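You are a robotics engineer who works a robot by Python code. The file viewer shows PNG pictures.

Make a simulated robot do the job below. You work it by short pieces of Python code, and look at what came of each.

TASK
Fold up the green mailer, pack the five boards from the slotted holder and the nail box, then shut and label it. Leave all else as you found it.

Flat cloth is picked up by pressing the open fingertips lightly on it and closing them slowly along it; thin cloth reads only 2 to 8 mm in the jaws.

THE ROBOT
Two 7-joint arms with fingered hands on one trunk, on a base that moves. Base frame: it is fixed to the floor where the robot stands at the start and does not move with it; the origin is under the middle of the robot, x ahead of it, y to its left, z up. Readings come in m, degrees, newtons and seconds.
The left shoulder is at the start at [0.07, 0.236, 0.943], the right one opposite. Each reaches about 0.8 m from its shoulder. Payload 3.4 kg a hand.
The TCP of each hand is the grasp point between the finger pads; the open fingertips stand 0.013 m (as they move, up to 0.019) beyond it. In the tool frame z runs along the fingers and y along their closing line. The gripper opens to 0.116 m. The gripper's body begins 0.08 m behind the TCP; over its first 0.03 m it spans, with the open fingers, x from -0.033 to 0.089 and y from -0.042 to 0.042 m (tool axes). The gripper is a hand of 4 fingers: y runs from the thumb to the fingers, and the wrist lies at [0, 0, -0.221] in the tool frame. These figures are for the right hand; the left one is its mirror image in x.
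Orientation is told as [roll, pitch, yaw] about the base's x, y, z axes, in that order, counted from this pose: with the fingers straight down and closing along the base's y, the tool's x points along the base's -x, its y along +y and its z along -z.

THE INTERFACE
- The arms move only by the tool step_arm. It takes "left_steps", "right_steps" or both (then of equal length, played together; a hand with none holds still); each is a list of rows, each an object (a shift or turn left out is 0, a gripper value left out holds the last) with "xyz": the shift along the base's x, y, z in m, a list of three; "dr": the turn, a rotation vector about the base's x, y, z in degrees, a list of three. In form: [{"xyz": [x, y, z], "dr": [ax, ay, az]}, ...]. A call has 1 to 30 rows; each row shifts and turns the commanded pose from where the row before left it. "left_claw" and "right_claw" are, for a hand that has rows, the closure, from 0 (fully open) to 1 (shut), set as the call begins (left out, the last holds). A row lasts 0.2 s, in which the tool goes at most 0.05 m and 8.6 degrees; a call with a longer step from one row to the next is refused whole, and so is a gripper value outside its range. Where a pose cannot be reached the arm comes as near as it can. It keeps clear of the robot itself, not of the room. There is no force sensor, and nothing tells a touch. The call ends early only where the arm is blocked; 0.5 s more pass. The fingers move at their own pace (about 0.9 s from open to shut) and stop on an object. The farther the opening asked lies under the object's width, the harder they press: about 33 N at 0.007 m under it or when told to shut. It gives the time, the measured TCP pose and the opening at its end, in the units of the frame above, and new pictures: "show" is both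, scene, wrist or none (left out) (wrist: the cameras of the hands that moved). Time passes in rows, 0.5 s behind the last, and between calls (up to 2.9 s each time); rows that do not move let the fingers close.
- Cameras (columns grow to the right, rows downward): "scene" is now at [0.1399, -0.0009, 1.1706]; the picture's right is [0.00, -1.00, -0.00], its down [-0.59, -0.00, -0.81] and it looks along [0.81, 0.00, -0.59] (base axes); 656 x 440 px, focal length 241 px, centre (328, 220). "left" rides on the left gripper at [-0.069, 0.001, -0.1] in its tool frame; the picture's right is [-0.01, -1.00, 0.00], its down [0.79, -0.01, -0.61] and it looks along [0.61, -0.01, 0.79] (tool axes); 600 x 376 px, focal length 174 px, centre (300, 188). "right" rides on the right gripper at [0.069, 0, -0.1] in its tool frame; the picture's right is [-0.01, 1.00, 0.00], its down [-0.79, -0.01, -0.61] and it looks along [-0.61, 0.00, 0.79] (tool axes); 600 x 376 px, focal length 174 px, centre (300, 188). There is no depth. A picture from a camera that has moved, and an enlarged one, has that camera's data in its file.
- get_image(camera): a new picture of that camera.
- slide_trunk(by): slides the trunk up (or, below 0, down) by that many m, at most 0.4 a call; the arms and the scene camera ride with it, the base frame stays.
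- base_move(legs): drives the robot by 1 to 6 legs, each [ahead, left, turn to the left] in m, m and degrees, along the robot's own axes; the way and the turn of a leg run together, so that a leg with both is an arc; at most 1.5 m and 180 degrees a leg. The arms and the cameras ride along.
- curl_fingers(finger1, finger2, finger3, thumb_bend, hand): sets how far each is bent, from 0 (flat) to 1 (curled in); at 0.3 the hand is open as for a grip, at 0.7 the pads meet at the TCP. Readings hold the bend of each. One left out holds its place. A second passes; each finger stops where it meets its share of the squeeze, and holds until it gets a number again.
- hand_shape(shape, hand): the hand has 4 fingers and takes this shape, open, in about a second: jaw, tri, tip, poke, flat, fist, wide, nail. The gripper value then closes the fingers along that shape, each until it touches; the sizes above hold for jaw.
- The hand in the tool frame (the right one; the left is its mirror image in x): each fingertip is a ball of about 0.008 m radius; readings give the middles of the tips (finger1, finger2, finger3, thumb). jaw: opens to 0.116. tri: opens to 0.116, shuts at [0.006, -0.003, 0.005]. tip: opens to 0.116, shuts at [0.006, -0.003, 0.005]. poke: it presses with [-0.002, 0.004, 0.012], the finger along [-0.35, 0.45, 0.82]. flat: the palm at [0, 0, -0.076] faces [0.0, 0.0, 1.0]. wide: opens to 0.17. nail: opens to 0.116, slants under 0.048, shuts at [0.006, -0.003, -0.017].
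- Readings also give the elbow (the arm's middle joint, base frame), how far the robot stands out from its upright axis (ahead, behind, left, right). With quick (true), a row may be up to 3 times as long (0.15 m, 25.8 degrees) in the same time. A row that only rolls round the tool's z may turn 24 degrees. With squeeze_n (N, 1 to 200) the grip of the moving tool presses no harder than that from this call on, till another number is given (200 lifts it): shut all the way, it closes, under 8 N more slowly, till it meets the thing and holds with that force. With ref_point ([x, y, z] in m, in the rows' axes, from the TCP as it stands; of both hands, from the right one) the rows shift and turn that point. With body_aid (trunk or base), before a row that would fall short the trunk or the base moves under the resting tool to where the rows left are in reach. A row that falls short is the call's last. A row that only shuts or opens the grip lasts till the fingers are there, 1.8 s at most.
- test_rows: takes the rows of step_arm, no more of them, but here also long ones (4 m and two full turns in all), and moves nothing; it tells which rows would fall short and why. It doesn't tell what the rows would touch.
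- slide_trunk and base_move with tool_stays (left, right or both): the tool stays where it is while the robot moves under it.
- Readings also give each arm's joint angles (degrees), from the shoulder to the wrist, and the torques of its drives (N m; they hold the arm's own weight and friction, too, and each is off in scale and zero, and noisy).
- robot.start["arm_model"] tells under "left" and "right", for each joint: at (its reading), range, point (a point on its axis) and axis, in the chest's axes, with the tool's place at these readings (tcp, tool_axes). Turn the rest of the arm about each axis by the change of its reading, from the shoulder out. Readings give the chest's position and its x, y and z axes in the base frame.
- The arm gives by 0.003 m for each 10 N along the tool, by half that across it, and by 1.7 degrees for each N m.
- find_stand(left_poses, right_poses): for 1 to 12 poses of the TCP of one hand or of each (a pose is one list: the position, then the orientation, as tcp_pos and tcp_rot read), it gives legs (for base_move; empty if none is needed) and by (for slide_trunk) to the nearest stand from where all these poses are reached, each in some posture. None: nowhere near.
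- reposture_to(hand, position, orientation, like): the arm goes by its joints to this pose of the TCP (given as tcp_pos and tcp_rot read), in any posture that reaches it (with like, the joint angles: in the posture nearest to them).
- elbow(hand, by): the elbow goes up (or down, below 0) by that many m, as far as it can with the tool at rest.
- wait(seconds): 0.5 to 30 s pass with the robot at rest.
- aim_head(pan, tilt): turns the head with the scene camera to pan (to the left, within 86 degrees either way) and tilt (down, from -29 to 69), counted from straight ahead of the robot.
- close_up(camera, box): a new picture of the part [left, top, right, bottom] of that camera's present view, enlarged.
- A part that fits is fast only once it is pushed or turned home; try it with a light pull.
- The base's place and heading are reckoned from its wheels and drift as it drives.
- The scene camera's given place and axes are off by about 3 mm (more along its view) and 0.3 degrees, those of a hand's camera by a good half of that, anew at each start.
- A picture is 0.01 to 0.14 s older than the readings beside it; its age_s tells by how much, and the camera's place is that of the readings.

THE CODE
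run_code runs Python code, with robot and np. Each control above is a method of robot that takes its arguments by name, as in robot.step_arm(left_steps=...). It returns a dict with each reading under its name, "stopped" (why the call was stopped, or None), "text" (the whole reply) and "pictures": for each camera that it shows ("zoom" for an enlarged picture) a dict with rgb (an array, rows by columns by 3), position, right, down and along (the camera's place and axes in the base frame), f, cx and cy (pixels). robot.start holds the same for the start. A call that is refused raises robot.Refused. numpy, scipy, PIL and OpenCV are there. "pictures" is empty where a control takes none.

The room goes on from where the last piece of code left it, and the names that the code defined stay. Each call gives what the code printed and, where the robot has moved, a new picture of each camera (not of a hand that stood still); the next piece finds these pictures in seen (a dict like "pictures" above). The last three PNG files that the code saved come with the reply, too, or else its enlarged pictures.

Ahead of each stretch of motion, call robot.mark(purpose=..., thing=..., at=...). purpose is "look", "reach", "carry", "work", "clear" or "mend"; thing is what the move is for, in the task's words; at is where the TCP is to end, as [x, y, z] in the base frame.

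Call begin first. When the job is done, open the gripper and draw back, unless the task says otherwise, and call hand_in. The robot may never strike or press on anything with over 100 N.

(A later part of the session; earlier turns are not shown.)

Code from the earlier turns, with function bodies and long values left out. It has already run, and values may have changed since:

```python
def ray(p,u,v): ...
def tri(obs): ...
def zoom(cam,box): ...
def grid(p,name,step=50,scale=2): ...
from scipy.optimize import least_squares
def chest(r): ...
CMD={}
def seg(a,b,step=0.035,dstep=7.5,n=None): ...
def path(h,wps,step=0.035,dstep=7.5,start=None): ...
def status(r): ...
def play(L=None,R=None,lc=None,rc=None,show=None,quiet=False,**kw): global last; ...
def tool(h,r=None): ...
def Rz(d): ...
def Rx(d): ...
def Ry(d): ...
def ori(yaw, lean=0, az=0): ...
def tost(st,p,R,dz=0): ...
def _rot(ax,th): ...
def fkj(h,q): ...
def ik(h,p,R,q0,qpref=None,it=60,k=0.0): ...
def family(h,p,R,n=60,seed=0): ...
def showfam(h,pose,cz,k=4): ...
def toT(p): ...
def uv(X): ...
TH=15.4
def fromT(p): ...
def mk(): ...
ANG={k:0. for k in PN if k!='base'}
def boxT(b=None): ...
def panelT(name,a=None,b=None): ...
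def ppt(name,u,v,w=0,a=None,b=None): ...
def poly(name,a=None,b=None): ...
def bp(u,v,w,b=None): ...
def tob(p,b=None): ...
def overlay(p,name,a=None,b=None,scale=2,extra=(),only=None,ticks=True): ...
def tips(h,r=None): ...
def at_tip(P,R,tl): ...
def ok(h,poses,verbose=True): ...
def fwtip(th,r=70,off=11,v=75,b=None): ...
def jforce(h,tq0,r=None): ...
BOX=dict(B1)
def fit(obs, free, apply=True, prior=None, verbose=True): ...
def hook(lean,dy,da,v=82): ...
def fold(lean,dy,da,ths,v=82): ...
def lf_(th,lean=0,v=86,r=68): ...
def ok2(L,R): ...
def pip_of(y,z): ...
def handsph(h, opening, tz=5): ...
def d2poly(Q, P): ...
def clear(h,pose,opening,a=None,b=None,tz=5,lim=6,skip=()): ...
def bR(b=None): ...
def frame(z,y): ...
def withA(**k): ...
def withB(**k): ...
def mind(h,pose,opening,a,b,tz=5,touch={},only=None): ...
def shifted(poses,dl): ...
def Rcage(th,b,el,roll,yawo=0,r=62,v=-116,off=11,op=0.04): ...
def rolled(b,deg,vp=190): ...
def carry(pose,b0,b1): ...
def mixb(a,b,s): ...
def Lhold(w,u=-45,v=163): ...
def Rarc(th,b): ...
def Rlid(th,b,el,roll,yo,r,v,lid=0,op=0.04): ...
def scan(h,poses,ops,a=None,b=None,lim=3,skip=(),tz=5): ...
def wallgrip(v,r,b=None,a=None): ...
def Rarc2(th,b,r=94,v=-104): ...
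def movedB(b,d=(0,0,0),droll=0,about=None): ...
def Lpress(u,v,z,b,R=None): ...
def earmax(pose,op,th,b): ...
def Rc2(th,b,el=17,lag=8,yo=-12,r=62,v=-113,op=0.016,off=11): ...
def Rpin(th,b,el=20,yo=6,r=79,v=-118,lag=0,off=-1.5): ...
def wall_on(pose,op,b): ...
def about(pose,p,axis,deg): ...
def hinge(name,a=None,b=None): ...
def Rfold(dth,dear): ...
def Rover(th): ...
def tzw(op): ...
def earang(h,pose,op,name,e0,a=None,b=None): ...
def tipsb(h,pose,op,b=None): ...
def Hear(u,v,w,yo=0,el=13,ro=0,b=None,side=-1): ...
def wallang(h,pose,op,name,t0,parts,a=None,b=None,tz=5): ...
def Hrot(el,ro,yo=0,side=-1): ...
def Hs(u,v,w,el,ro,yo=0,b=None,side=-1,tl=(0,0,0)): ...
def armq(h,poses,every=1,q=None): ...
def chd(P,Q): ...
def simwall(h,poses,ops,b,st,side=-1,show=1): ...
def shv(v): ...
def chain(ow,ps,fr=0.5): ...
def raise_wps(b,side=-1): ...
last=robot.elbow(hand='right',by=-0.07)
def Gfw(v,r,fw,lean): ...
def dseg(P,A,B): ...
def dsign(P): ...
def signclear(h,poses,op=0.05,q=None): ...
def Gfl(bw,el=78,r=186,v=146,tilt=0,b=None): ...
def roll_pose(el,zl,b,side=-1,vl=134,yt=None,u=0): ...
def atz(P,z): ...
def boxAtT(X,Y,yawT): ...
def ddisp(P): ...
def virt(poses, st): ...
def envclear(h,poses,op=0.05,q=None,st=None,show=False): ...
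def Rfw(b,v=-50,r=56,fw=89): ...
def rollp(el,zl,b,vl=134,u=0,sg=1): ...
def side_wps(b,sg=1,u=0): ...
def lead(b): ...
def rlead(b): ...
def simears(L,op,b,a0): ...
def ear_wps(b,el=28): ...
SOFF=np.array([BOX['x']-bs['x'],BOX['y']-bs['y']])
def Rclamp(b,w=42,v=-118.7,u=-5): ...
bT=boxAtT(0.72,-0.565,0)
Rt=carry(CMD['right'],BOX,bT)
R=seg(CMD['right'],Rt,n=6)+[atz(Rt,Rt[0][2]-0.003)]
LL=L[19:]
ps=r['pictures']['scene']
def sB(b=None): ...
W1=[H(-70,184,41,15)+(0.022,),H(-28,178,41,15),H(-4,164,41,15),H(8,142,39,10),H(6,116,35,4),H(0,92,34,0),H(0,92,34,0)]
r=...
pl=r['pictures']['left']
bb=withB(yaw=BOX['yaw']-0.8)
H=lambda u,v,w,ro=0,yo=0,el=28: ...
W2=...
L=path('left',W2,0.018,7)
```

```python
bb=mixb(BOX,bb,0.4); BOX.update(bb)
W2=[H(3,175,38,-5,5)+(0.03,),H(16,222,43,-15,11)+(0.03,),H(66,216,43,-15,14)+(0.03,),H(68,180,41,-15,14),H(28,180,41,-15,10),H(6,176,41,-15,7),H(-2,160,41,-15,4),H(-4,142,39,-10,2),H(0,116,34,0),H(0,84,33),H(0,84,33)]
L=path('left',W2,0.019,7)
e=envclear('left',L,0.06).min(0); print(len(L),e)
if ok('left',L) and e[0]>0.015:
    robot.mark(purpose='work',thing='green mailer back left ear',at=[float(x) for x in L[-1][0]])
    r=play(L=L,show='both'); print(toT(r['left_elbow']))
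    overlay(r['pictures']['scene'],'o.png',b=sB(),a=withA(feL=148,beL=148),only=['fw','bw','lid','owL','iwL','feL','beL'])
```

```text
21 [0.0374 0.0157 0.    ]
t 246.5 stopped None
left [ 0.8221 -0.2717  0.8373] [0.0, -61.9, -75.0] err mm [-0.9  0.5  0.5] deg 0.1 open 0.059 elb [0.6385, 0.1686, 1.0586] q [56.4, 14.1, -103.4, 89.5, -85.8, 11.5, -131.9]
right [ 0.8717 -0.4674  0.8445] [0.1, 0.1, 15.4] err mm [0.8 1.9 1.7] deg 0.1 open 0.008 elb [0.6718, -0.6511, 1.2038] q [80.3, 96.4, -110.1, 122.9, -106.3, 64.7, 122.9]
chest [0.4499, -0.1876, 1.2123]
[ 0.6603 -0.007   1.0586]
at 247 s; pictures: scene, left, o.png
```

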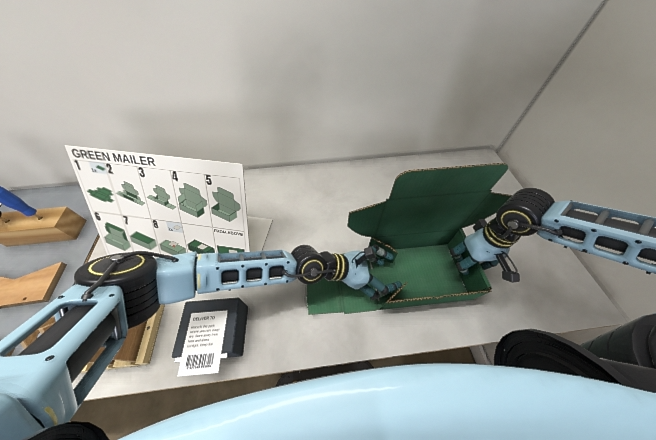

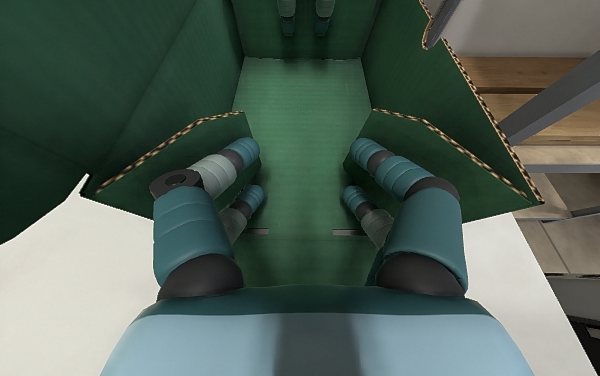

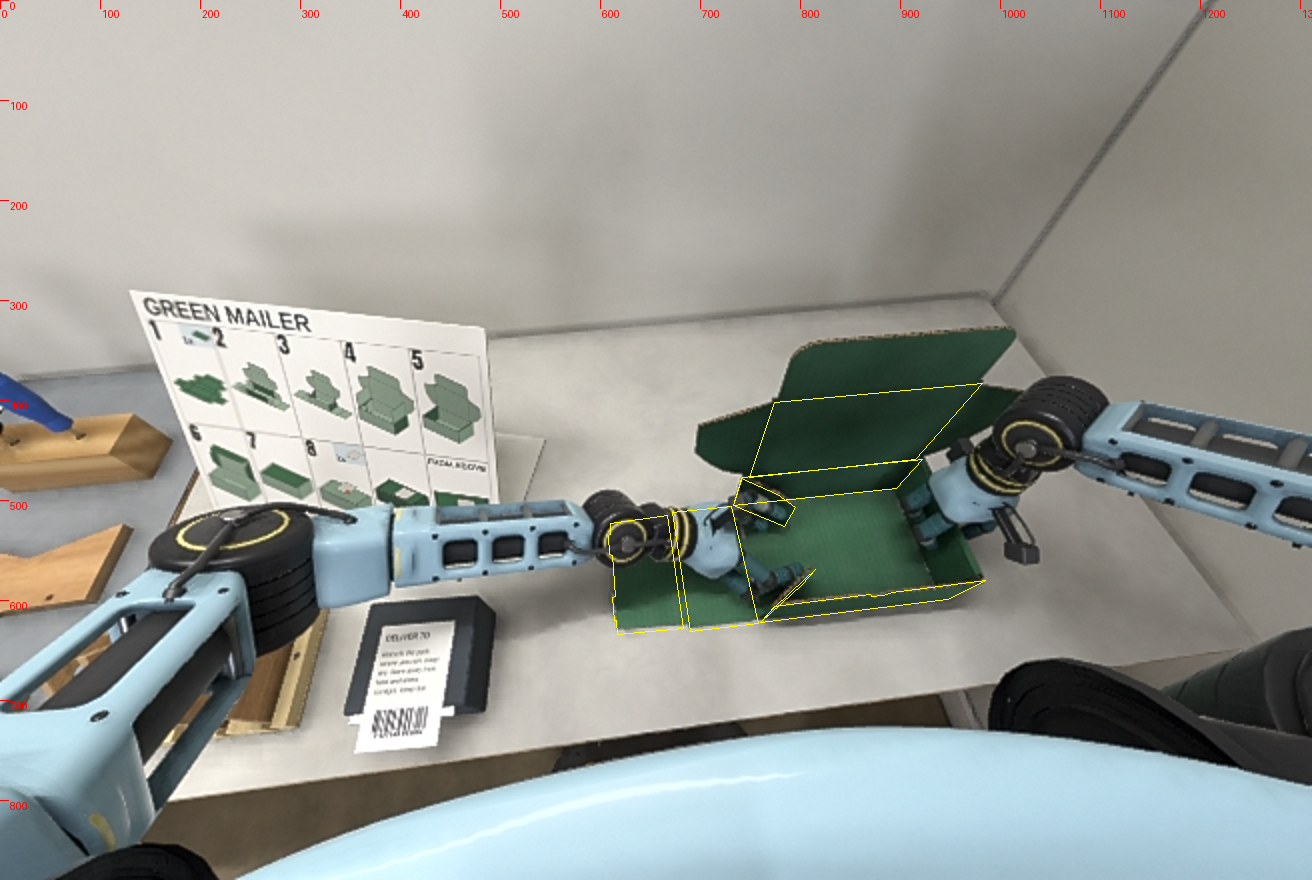

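```python
def dboards(P):
    Q=np.array([toT(p) for p in np.atleast_2d(P)]); lo=np.array([0.59,0.08,0.79]); hi=np.array([0.73,0.28,0.94])
    return np.linalg.norm(np.maximum(np.maximum(lo-Q,Q-hi),0),axis=1)
def envclear(h,poses,op=0.05,q=None,st=None,show=False):
    c,C=chest(last); q=np.array(last[h+'_joint angles'] if q is None else q); out=[]
    if st is not None:
        c=np.r_[fromT([st[0],st[1],0])[:2],c[2]+st[3]]; C=Rz(TH+st[2])
    S,N=handsph(h,op)
    for i,(p,R) in enumerate(poses):
        q,e,pts=ik(h,C.T@(p-c),C.T@R,q); E=c+C@pts[3]; Wr=p-R[:,2]*0.221
        fa=E+np.outer(np.linspace(0,1,12),Wr-E); rf=np.linspace(0.075,0.055,12); W=p+S[:,:3]@R.T
        out.append([min((f(W)-S[:,3]).min(),(f(fa)-rf).min()) for f in (dsign,ddisp,dboards)]+[e])
        if show and (i%show==0 or i==len(poses)-1): print(i,np.round(q),'elb',np.round(toT(E),2),'wr',np.round(toT(Wr),2),np.round(out[-1],3))
    return np.array(out)
Lwait=Hs(0,325,82,28,0,-9,BOX,1)
L=path('left',[Hs(0,170,42,28,0,-3,BOX,1)+(0.03,),Lwait],0.04,7)
bt=rolled(BOX,20,-124)
Rc=CMD['right']; R=[carry(Rc,BOX,rolled(BOX,d,-124)) for d in (2,6,11,16,20)]
Lin=path('left',[Hs(0,290,62,28,0,-9,BOX,1),Hs(0,240,44,26,0,-9,BOX,1)],0.025,start=Lwait)
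e=envclear('left',L+Lin,0.045,show=2); print(e.min(0))
ANG.update(feL=74,beL=74)
scan('left',Lin,0.045,b=bt,lim=25)
print(ok2(L+Lin,[Rc]*len(L)+R))
```

```text
0 [  57.   20. -104.   94.  -87.   10. -131.] elb [0.66 0.02 1.06] wr [ 0.72 -0.26  0.94] [0.08  0.045 0.063 0.   ]
2 [  57.   32. -103.  103.  -84.   11. -136.] elb [0.64 0.07 1.07] wr [ 0.71 -0.2   0.95] [0.071 0.032 0.052 0.   ]
4 [  54.   45.  -99.  112.  -77.   14. -146.] elb [0.6  0.12 1.09] wr [ 0.7  -0.14  0.97] [0.078 0.027 0.047 0.   ]
6 [  49.   58.  -91.  118.  -67.   19. -158.] elb [0.55 0.16 1.1 ] wr [ 0.7  -0.08  0.98] [0.063 0.009 0.043 0.   ]
8 [  46.   61.  -89.  119.  -64.   19. -162.] elb [0.54 0.17 1.1 ] wr [ 0.69 -0.06  0.98] [0.054 0.    0.039 0.   ]
10 [  48.   54.  -93.  115.  -70.   14. -156.] elb [0.57 0.15 1.09] wr [ 0.69 -0.1   0.96] [0.064 0.015 0.034 0.   ]
12 [  48.   47.  -96.  111.  -73.   10. -153.] elb [0.58 0.13 1.07] wr [ 0.69 -0.13  0.94] [0.073 0.005 0.029 0.   ]
[0.0443 0.0003 0.0295 0.    ]
  left 4 iwL:cam+18 table:f2tip+20
True
at 247 s; pictures: scene
```

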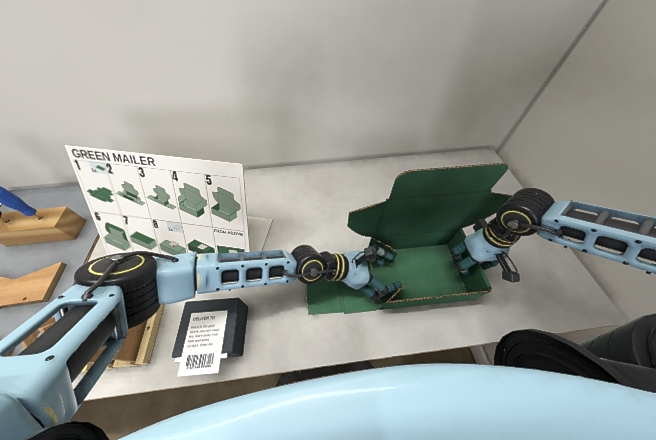

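```python
Lwait=Hs(0,320,106,29,0,-4,BOX,1)
L=path('left',[Hs(0,170,46,28,0,-2,BOX,1)+(0.03,),Lwait],0.04,7)
Lin=path('left',[Hs(0,288,78,29,0,-4,BOX,1),Hs(0,240,55,28,0,-4,BOX,1)],0.025,start=Lwait)
e=envclear('left',L+Lin,0.045).min(0); print(e)
scan('left',Lin,0.045,b=bt,lim=15)
for d in (4,8,12,16,20): print(d,clear('left',Lwait,0.045,b=rolled(BOX,d,-124),lim=30))
if ok2(L+Lin,[Rc]*len(L)+R) and e[:3].min()>0.012:
    robot.mark(purpose='clear',thing='green mailer left ears',at=[float(x) for x in Lwait[0]])
    r=play(L=L,lc=1-0.045/0.116,show='scene'); print(toT(r['left_elbow']))
    z1=zoom('scene',[310,225,430,325]); overlay(z1,'z1.png',b=sB(),only=['feL','beL','fw'])
```

```text
[0.0537 0.0192 0.0405 0.    ]
4 
8 
12 iwL:f3tip+28,thtip+29
16 iwL:f1tip+21,f1mid+28,thtip+17,thmid+23
20 
t 248.6 stopped None
left [ 0.7608 -0.0435  0.9092] [0.0, -60.8, -70.9] err mm [-0.8  0.9 -0.6] deg 0.2 open 0.0443 elb [0.4745, 0.3176, 1.1255] q [51.8, 64.4, -87.6, 121.8, -61.7, 27.1, -161.3]
right [ 0.8713 -0.4666  0.8444] [0.1, 0.2, 15.4] err mm [0.4 2.7 1.6] deg 0.2 open 0.008 elb [0.6716, -0.6515, 1.2031] q [80.2, 96.3, -110.2, 122.7, -106.2, 64.5, 122.8]
chest [0.4491, -0.1858, 1.213]
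[0.5418 0.1802 1.1255]
at 249 s; pictures: scene, left, z1.png
```

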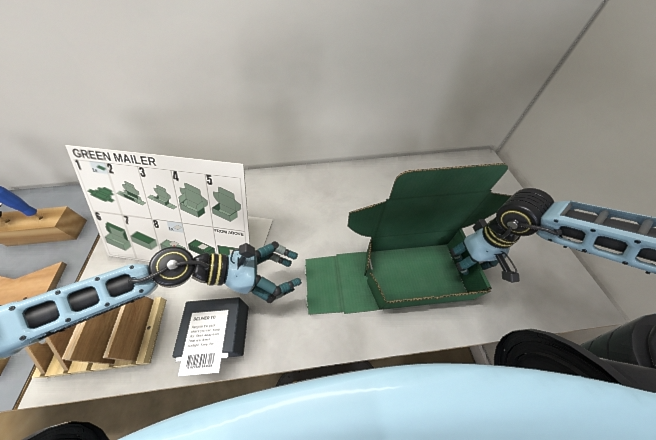

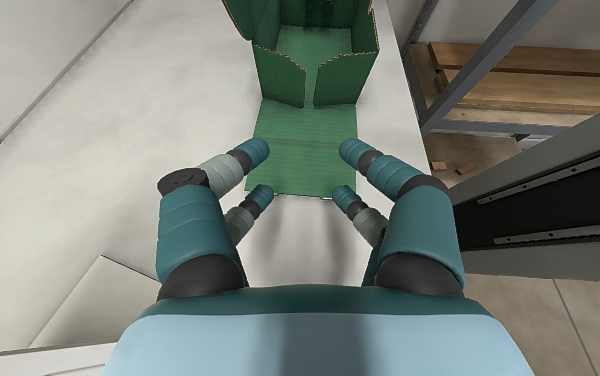

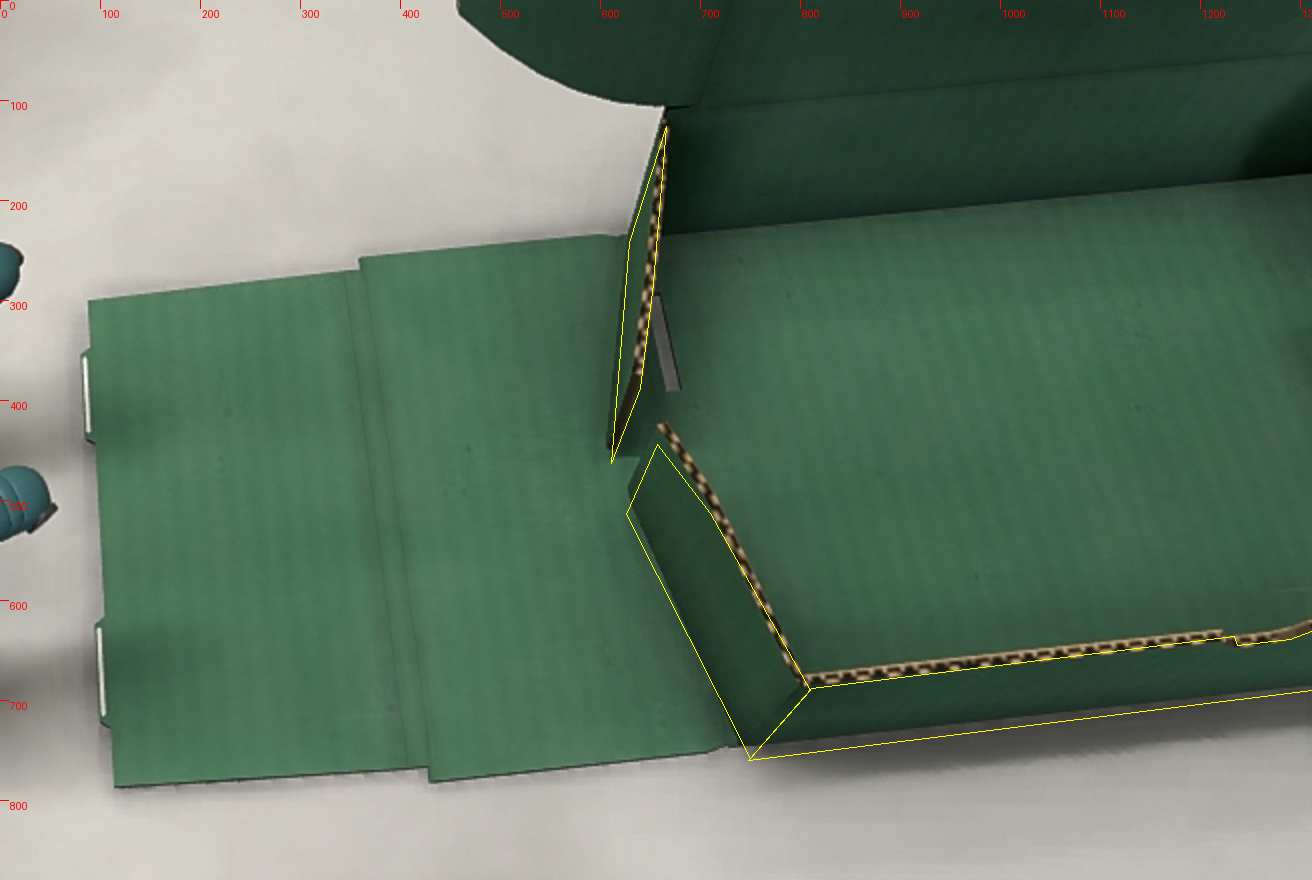

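```python
def sfit(obs,free):
    BOX['x']-=SOFF[0]; BOX['y']-=SOFF[1]
    try: fit(obs,free)
    finally: BOX['x']+=SOFF[0]; BOX['y']+=SOFF[1]
b_old=dict(BOX)
obs=[(z1,'iwL',73,293,89,301),(z1,'iwL',-73,293,115,787),(z1,'owL',80,206,360,258),(z1,'owL',-80,206,429,782),(z1,'base',25,115,674,390),
(z1,'fw',-161.5,119.5,806,682,-1.5),(z1,'fw',-161.5,12,1222,634,-1.5),(z1,'feL',-143,193.5,660,424,-1.5),(z1,'beL',143,193.5,610,445,-1.5),(z1,'bw',162,119.5,667,108,-1.5)]
sfit(obs,['x','y','yaw','fw','bw','feL','beL']); print(tob(bp(0,200,0),b_old))
R=[carry(Rc,BOX,rolled(BOX,d,-124)) for d in (2,6,11,16,20)]
robot.mark(purpose='work',thing='green mailer',at=[float(x) for x in R[-1][0]])
r=play(R=R,show='both'); print(toT(r['right_elbow']))
bt=rolled(BOX,20,-124)
overlay(r['pictures']['scene'],'o.png',b=sB(bt),only=['fw','bw','lid','owL','iwL','feL','beL'])
pl=robot.get_image(camera='left')['pictures']['left']; overlay(pl,'l.png',b=bt,only=['owL','iwL'])
```

```text
{'x': 0.8499, 'y': -0.3572, 'yaw': 14.4, 'fw': 86.8, 'bw': 97.2, 'feL': 77.5, 'beL': 71.2} res mm [ 1.2  0.4  0.6  1.2  0.3  1.1  0.7  0.4 13.2  5.9]
[  5.5 200.9   0. ]
t 250.1 stopped None
left [ 0.7607 -0.0436  0.9088] [0.0, -60.8, -71.0] err mm [-0.9  0.8 -1. ] deg 0.2 open 0.0443 elb [0.4741, 0.3193, 1.1249] q [52.0, 64.6, -87.5, 122.1, -61.6, 27.4, -161.2]
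right [ 0.8767 -0.4816  0.843 ] [20.1, -0.3, 15.6] err mm [2.2 1.8 1.3] deg 0.3 open 0.0081 elb [0.6493, -0.6579, 1.2012] q [83.5, 100.8, -113.7, 108.9, -76.3, 58.3, 91.2]
chest [0.4494, -0.1854, 1.2096]
[ 0.4513 -0.8067  1.2012]
at 250 s; pictures: scene, right, o.png, l.png
```

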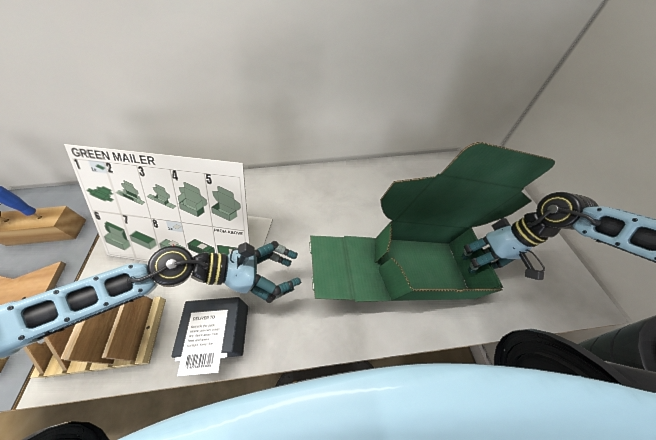

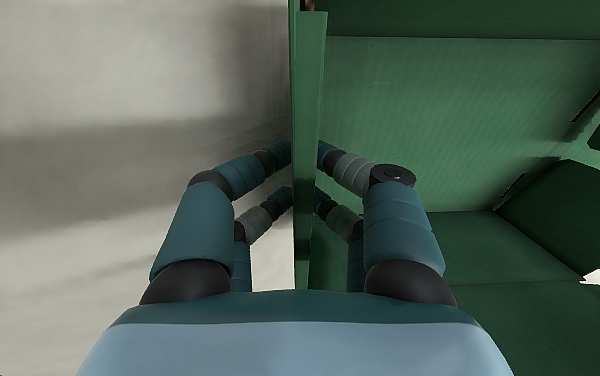

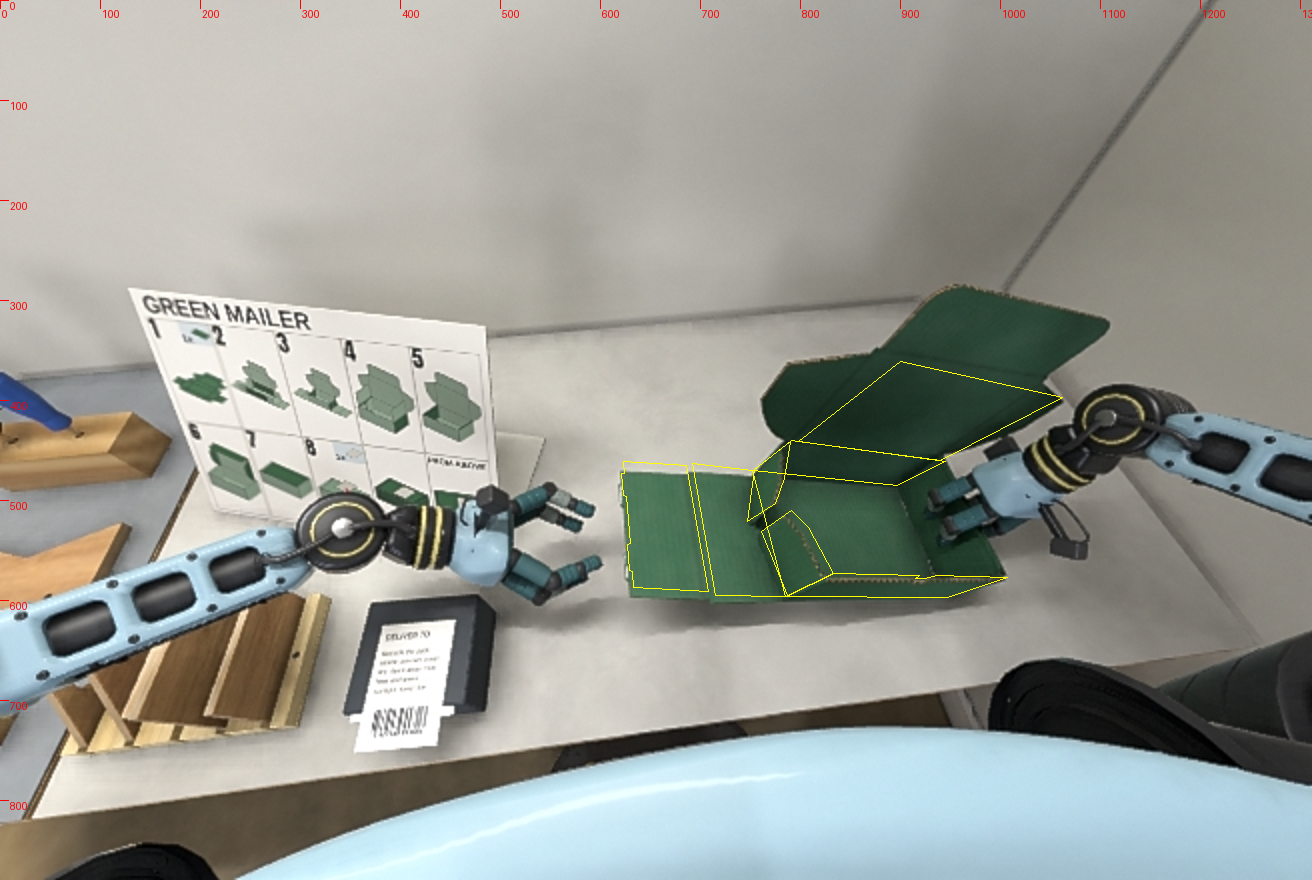

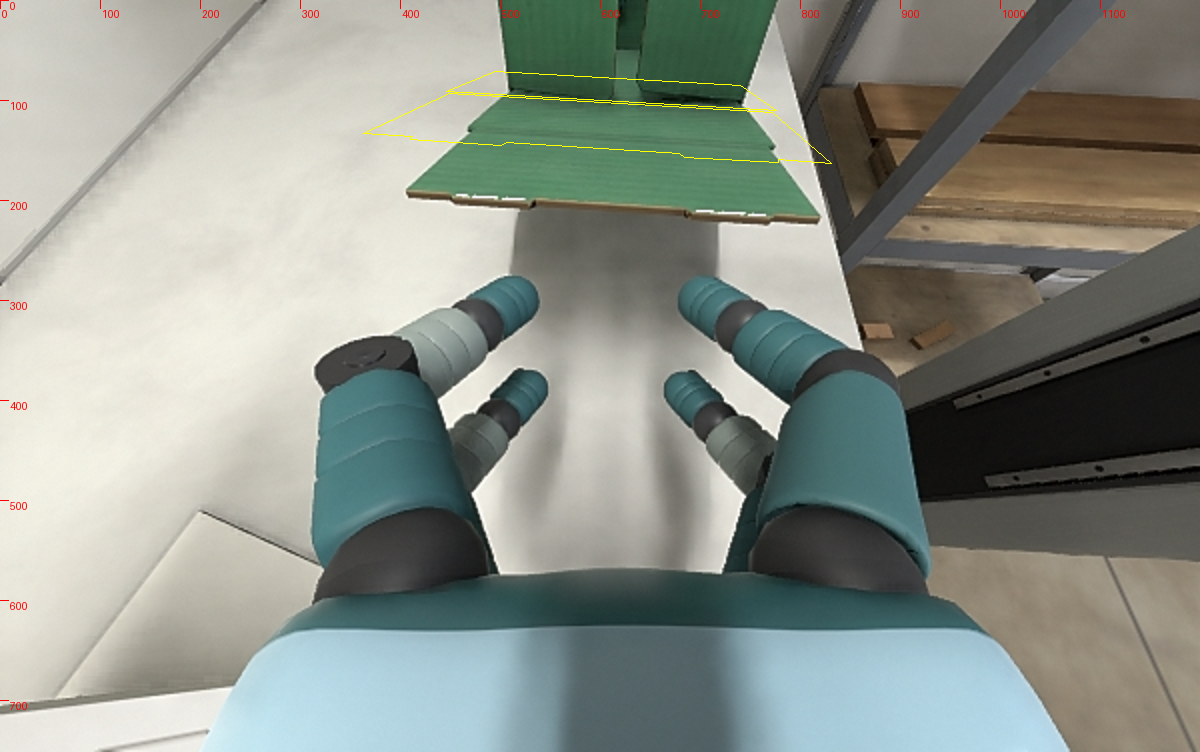

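```python
ANG.update(bw=91,beL=74,feL=76)
ps=r['pictures']['scene']; b0=dict(BOX)
X1,e1=tri([(pl,407/2,193/2),(ps,620/2,471/2)]); X2,e2=tri([(pl,819/2,219/2),(ps,631/2,597/2)]); print(tob(X1),e1,tob(X2),e2)
bt=rolled(BOX,17,-124); print(tob(ppt('iwL',73,293,0,b=bt)))
Lin=path('left',[Hs(0,292,72,28,0,-3,BOX,1),Hs(0,243,48,27,0,-3,BOX,1)],0.025)
scan('left',Lin,0.045,b=bt,lim=15); print(envclear('left',Lin,0.045).min(0),ok('left',Lin))
```

```text
[ 72.  265.8 122.1] [0.0018 0.0018] [-77.5 266.5 125.1] [0.0031 0.0031]
[ 73.  273.7 122.5]
  left 0 iwL:thtip+13,thmid+14
[0.0494 0.0154 0.0296 0.    ] True
at 250 s; pictures: scene
```

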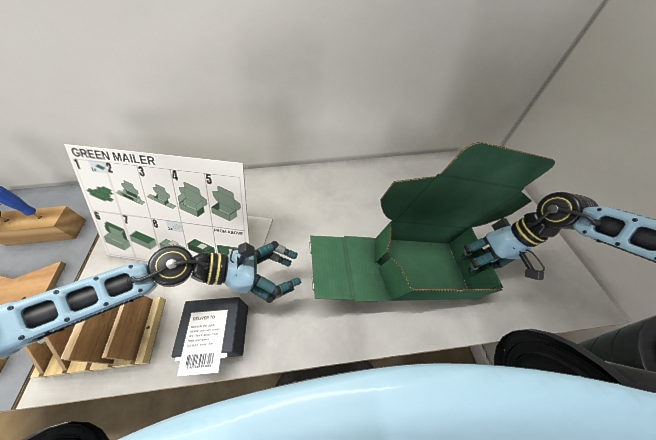

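```python
Lin=path('left',[Hs(0,290,72,28,0,-3,BOX,1),Hs(0,238,48,27,0,-3,BOX,1)],0.025)
Rb=[carry(Rc,BOX,rolled(BOX,d,-124)) for d in (16,12,8,4,0,0)]
robot.mark(purpose='reach',thing='green mailer left side panel',at=[float(x) for x in Lin[-1][0]])
R=[CMD['right']]*(len(Lin)-1)+Rb
if ok2(Lin,R):
    r=play(L=Lin,R=R,show='both')
    overlay(r['pictures']['scene'],'o.png',b=sB(),a=withA(owL=32),only=['base','fw','bw','lid','owL','iwL','feL','beL'])
    z1=zoom('scene',[290,220,420,325]); overlay(z1,'z1.png',b=sB(),a=withA(owL=32),only=['feL','beL','fw','owL','iwL'])
```

```text
t 252.5 stopped None
left [ 0.7883 -0.1208  0.8508] [-0.6, -63.0, -72.5] err mm [-0.1  0.3 -1. ] deg 0.5 open 0.0452 elb [0.5375, 0.2739, 1.0714] q [48.0, 45.0, -91.5, 107.5, -64.7, 21.1, -163.0]
right [ 0.8722 -0.4678  0.8443] [0.0, 0.1, 15.6] err mm [1.3 1.5 1.5] deg 0.2 open 0.0075 elb [0.6665, -0.6496, 1.2025] q [80.0, 96.7, -109.6, 123.0, -106.3, 64.8, 122.4]
chest [0.45, -0.1861, 1.2113]
at 253 s; pictures: scene, right, left, o.png, z1.png
```

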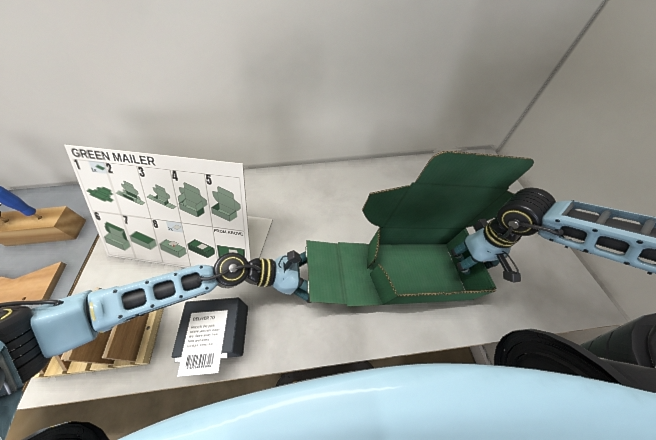

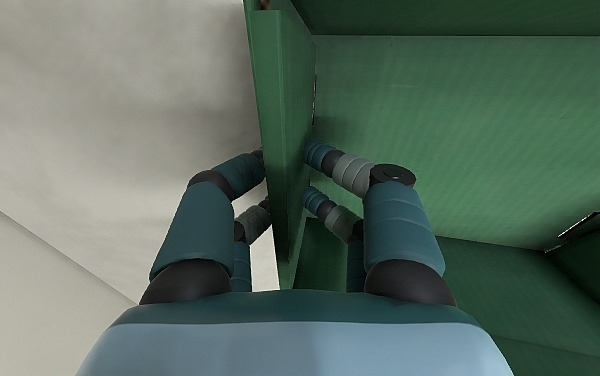

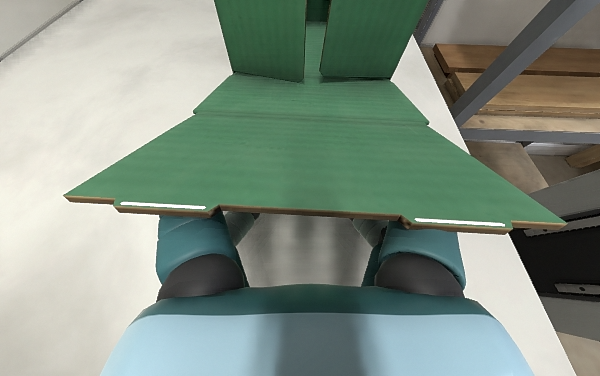

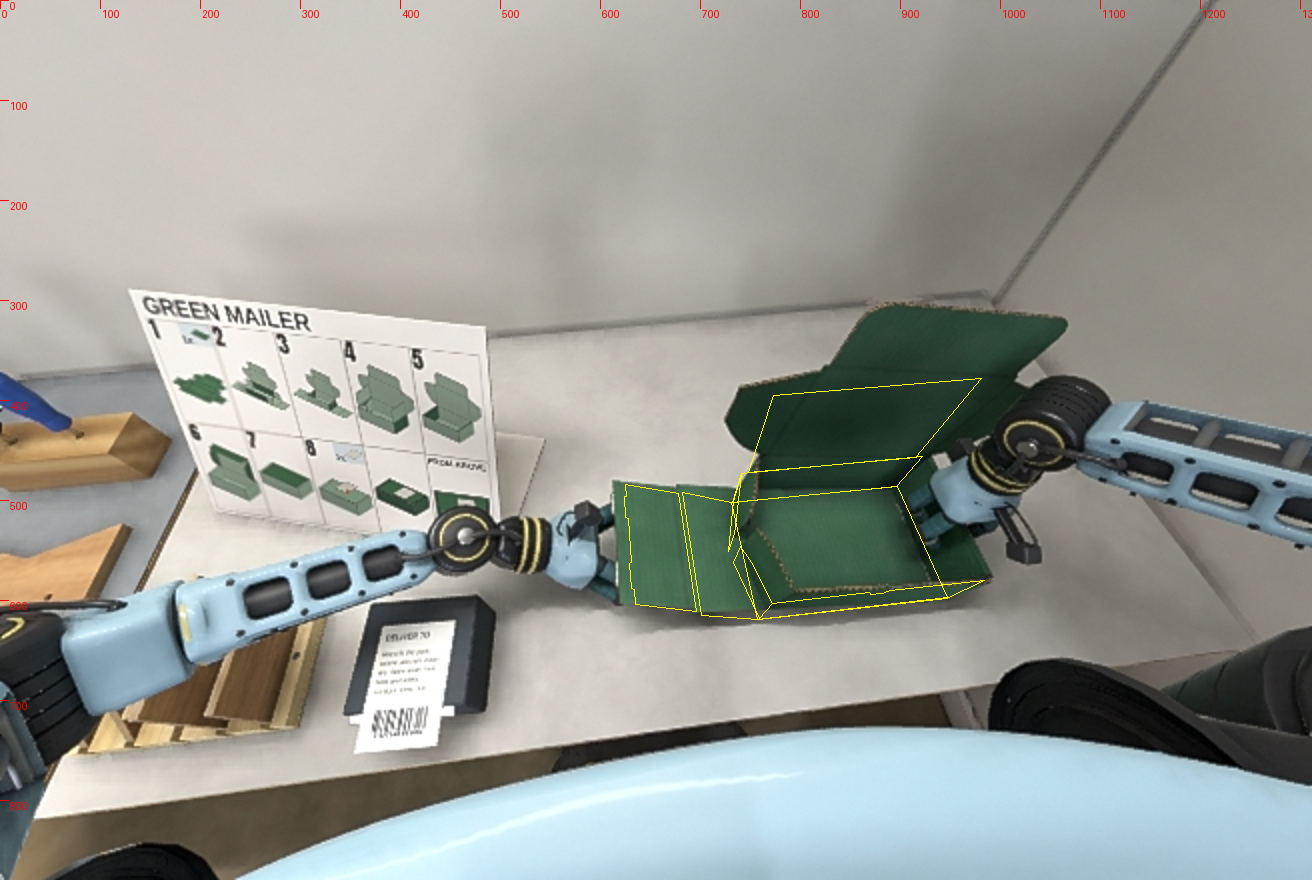

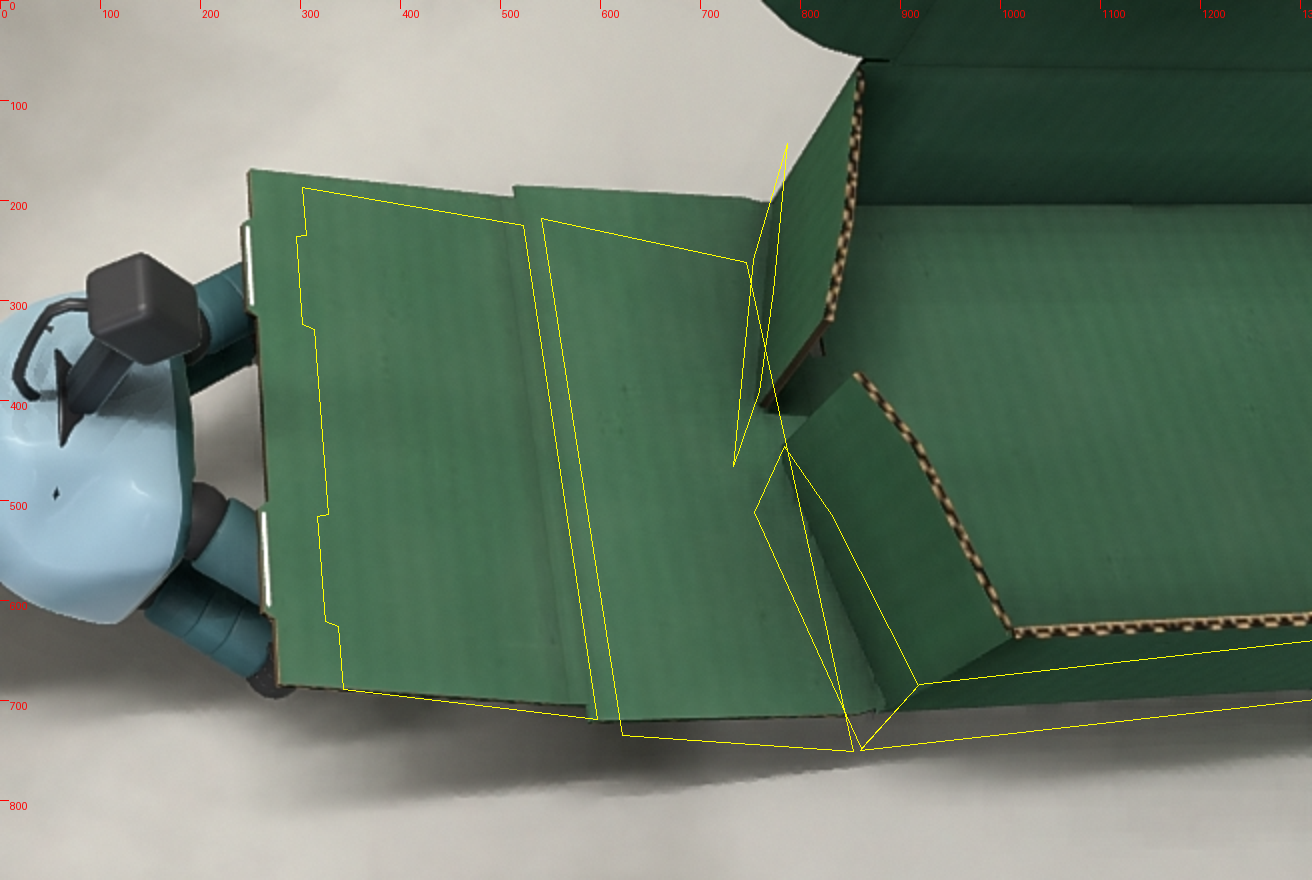

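```python
tq0=last['right_joint torques']
Rp=lambda z,v=-105: (np.r_[bp(0,v,0)[:2],z],bR()@ori(0))
R1=[Rp(0.848,-118),Rp(0.850,-116),Rp(0.850,-114),Rp(0.850,-112)]
R2=[Rp(0.842,-110),Rp(0.834,-108),Rp(0.826,-106),Rp(0.818),Rp(0.812),Rp(0.8095),Rp(0.8095)]
print(ok('right',R1+R2))
robot.mark(purpose='work',thing='green mailer floor',at=[float(x) for x in R2[-1][0]])
r=play(R=R1,rc=1-0.114/0.17); print(r['right_fingertips']); tq0=r['right_joint torques']
if r['right_opening']>0.10:
    r=play(R=R2,show='both'); print(r['right_fingertips'],jforce('right',tq0))
    z1=zoom('scene',[290,220,420,325]); overlay(z1,'z1.png',b=sB(),a=withA(owL=32),only=['feL','beL','fw','owL','iwL'])
    pl=robot.get_image(camera='left')['pictures']['left']; grid(pl,'l.png')
```

```text
True
t 253.9 stopped None
left [ 0.7883 -0.1208  0.8507] [-0.6, -63.1, -72.3] err mm [-0.1  0.3 -1.1] deg 0.4 open 0.0452 elb [0.5375, 0.2739, 1.0714] q [48.1, 45.0, -91.6, 107.5, -64.8, 21.0, -162.8]
right [ 0.8765 -0.4592  0.8506] [0.1, 0.1, 14.6] err mm [0.9 0.8 0.6] deg 0.2 open 0.1134 elb [0.6762, -0.6501, 1.2015] q [80.5, 95.3, -108.5, 123.1, -105.4, 66.3, 124.5]
chest [0.4499, -0.1859, 1.2113]
[[0.0192, 0.0646, 0.005], [-0.019, 0.0642, 0.0049], [-0.0178, -0.065, 0.0052], [0.019, -0.0657, 0.0056]]
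t 255.6 stopped None
left [ 0.7866 -0.1215  0.8488] [-0.2, -63.0, -72.7] err mm [-1.8 -0.4 -3. ] deg 0.3 open 0.0445 elb [0.5375, 0.2739, 1.0714] q [48.1, 44.9, -91.7, 107.4, -65.0, 20.9, -162.8]
right [ 0.8757 -0.4528  0.8144] [1.3, 0.0, 14.8] err mm [1.8 0.5 4.9] deg 1.4 open 0.114 elb [0.6934, -0.6439, 1.1938] q [76.5, 90.8, -111.2, 118.8, -107.1, 59.2, 126.0]
chest [0.4496, -0.1856, 1.2121]
[[0.0194, 0.0661, 0.0041], [-0.0195, 0.0661, 0.0046], [-0.0192, -0.0649, 0.0038], [0.019, -0.0657, 0.0056]] [ -1.7919   0.2589 -10.3782]
at 256 s; pictures: scene, right, z1.png, l.png
```

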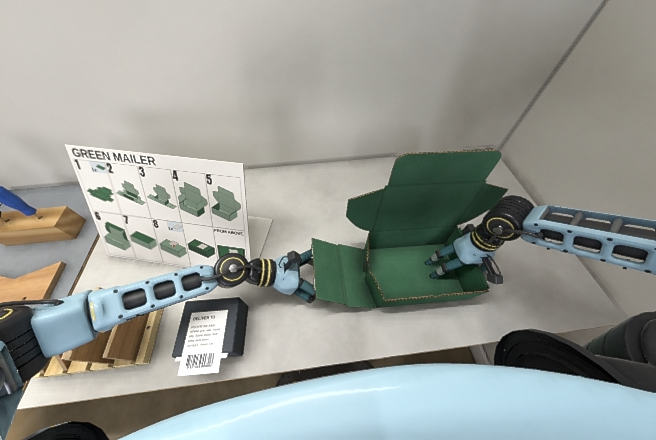

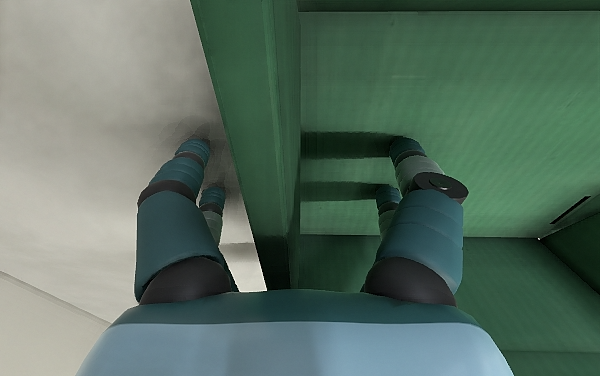

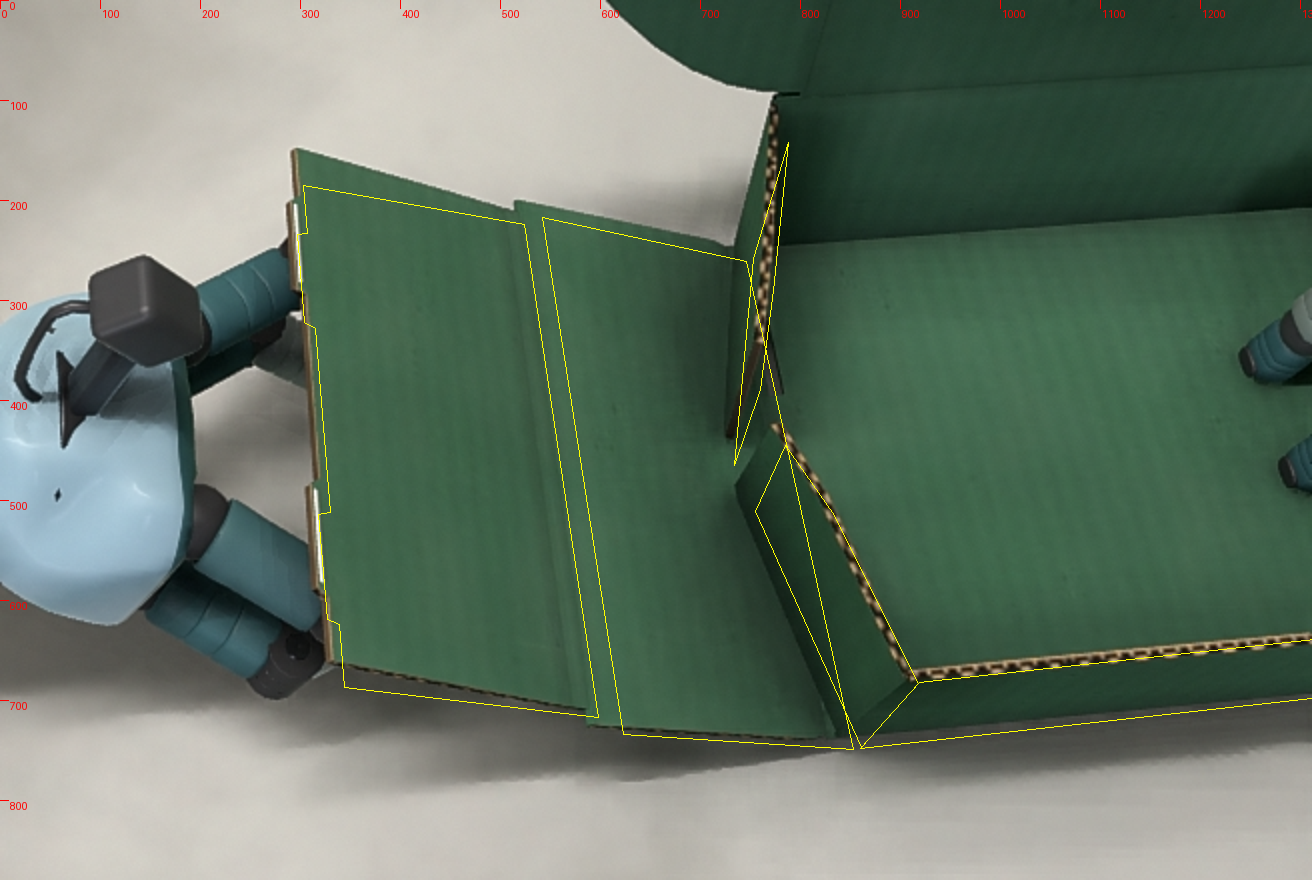

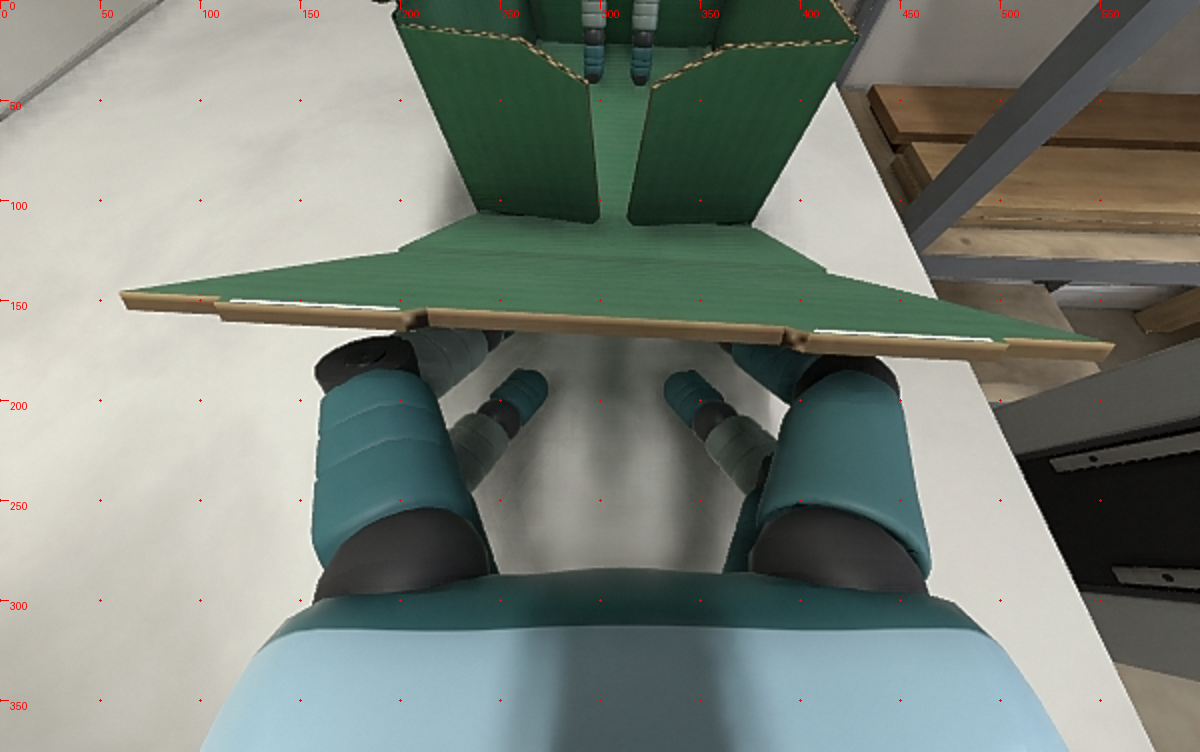

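```python
def sh(p):
    q=dict(p); q['position']=np.array(p['position'])+np.r_[SOFF,0]; return q
z1s=sh(z1)
obs=[(z1s,'iwL',73,293,297,150),(z1s,'iwL',-73,293,333,662),(z1s,'owL',80,206,514,202),(z1s,'owL',-80,206,587,724),(z1s,'fw',-161.5,119.5,910,676,-1.5),(z1s,'bw',162,119.5,775,97,-1.5),(z1s,'base',80,121.5,735,246),(z1s,'feL',-143,193.5,774,426,-1.5),
(pl,'beL',143,193.5,590,84,-1.5),(pl,'feL',-143,193.5,652,87,-1.5),(pl,'beL',83,193.5,599,221,-1.5),(pl,'feL',-83,193.5,628,219,-1.5),(pl,'bw',160,119.5,398,26,-1.5),(pl,'fw',-160,119.5,856,38,-1.5),(pl,'iwL',73,293,120,292),(pl,'iwL',-73,293,1115,345),(pl,'owL',80,206,399,248),(pl,'owL',-80,206,828,270)]
ANG.update(owL=30,iwL=5,bw=85)
b_old=dict(BOX); fit(obs,['x','y','yaw','roll','fw','bw','feL','beL','owL','iwL']); print(tob(bp(0,120,0),b_old))
print(tob(tool('right')[0]),tob(tool('left')[0]))
```

```text
{'x': 0.8443, 'y': -0.3431, 'yaw': 14.0, 'roll': 5.1, 'fw': 85.5, 'bw': 86.5, 'feL': 77.9, 'beL': 82.1, 'owL': 26.4, 'iwL': 9.8} res mm [0.3 0.2 1.  1.2 3.9 3.5 2.9 4.  0.3 0.7 1.  3.5 1.2 1.1 2.6 0.8 2.1 1.1]
[ -0.4 128.6  10.6]
[   3.9 -112.7   20.6] [ -2.3 232.   24.6]
at 256 s; pictures: none, as the robot has not moved
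```

```python
BOX.update(b_old)
def fit2(obs,free,apply=True):
    keys=list(free); b=dict(BOX); a=dict(ANG); ex={'tip':0.}
    sc=[0.01 if k in ('x','y','z') else 1. for k in keys]
    def tgt(k): return b if k in b else (ex if k in ex else a)
    def res(x):
        for k,v,s in zip(keys,x,sc): tgt(k)[k]=v*s
        bb=rolled(b,ex['tip'],-124); out=[]
        for o in obs:
            X=ppt(o[1],o[2],o[3],o[6] if len(o)>6 else 0,a,bb); oo,d=ray(o[0],o[4]/2,o[5]/2)
            out+=list(((X-oo)-d*((X-oo)@d))*1000)
        return np.array(out)
    s=least_squares(res,[tgt(k)[k]/s for k,s in zip(keys,sc)],loss='soft_l1',f_scale=2); e=res(s.x).reshape(-1,3)
    print({k:round(float(tgt(k)[k]),4 if k in ('x','y','z') else 1) for k in keys},'res',np.round(np.linalg.norm(e,axis=1),1))
    if apply: BOX.update(b); ANG.update(a)
    return a,b,ex['tip']
a_,b_,tp=fit2(obs,['x','y','yaw','tip','fw','bw','feL','beL','owL','iwL']); print(tob(bp(0,120,0),b_old))
print(tob(tool('right')[0]),tob(tool('left')[0]))
pr=robot.get_image(camera='right')['pictures']['right']; overlay(pr,'r.png',only=['base','roR'],b=rolled(BOX,tp,-124),extra=[bp(u,115,0,rolled(BOX,tp,-124)) for u in (-58,-25,25,58)])
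overlay(pl,'l.png',b=rolled(BOX,tp,-124),only=['owL','iwL','feL','beL'])
```

```text
{'x': 0.8443, 'y': -0.3441, 'yaw': 14.0, 'tip': 2.9, 'fw': 86.0, 'bw': 86.9, 'feL': 78.2, 'beL': 81.1, 'owL': 27.4, 'iwL': 11.1} res [0.2 0.2 1.2 1.3 2.1 2.  1.5 2.6 0.3 0.9 1.1 2.6 2.3 0.2 2.4 0.9 1.9 1. ]
[ -0.6 128.1   0. ]
[   4.2 -113.1   10.6] [ -2.1 229.9  45. ]
at 256 s; pictures: r.png, l.png
```

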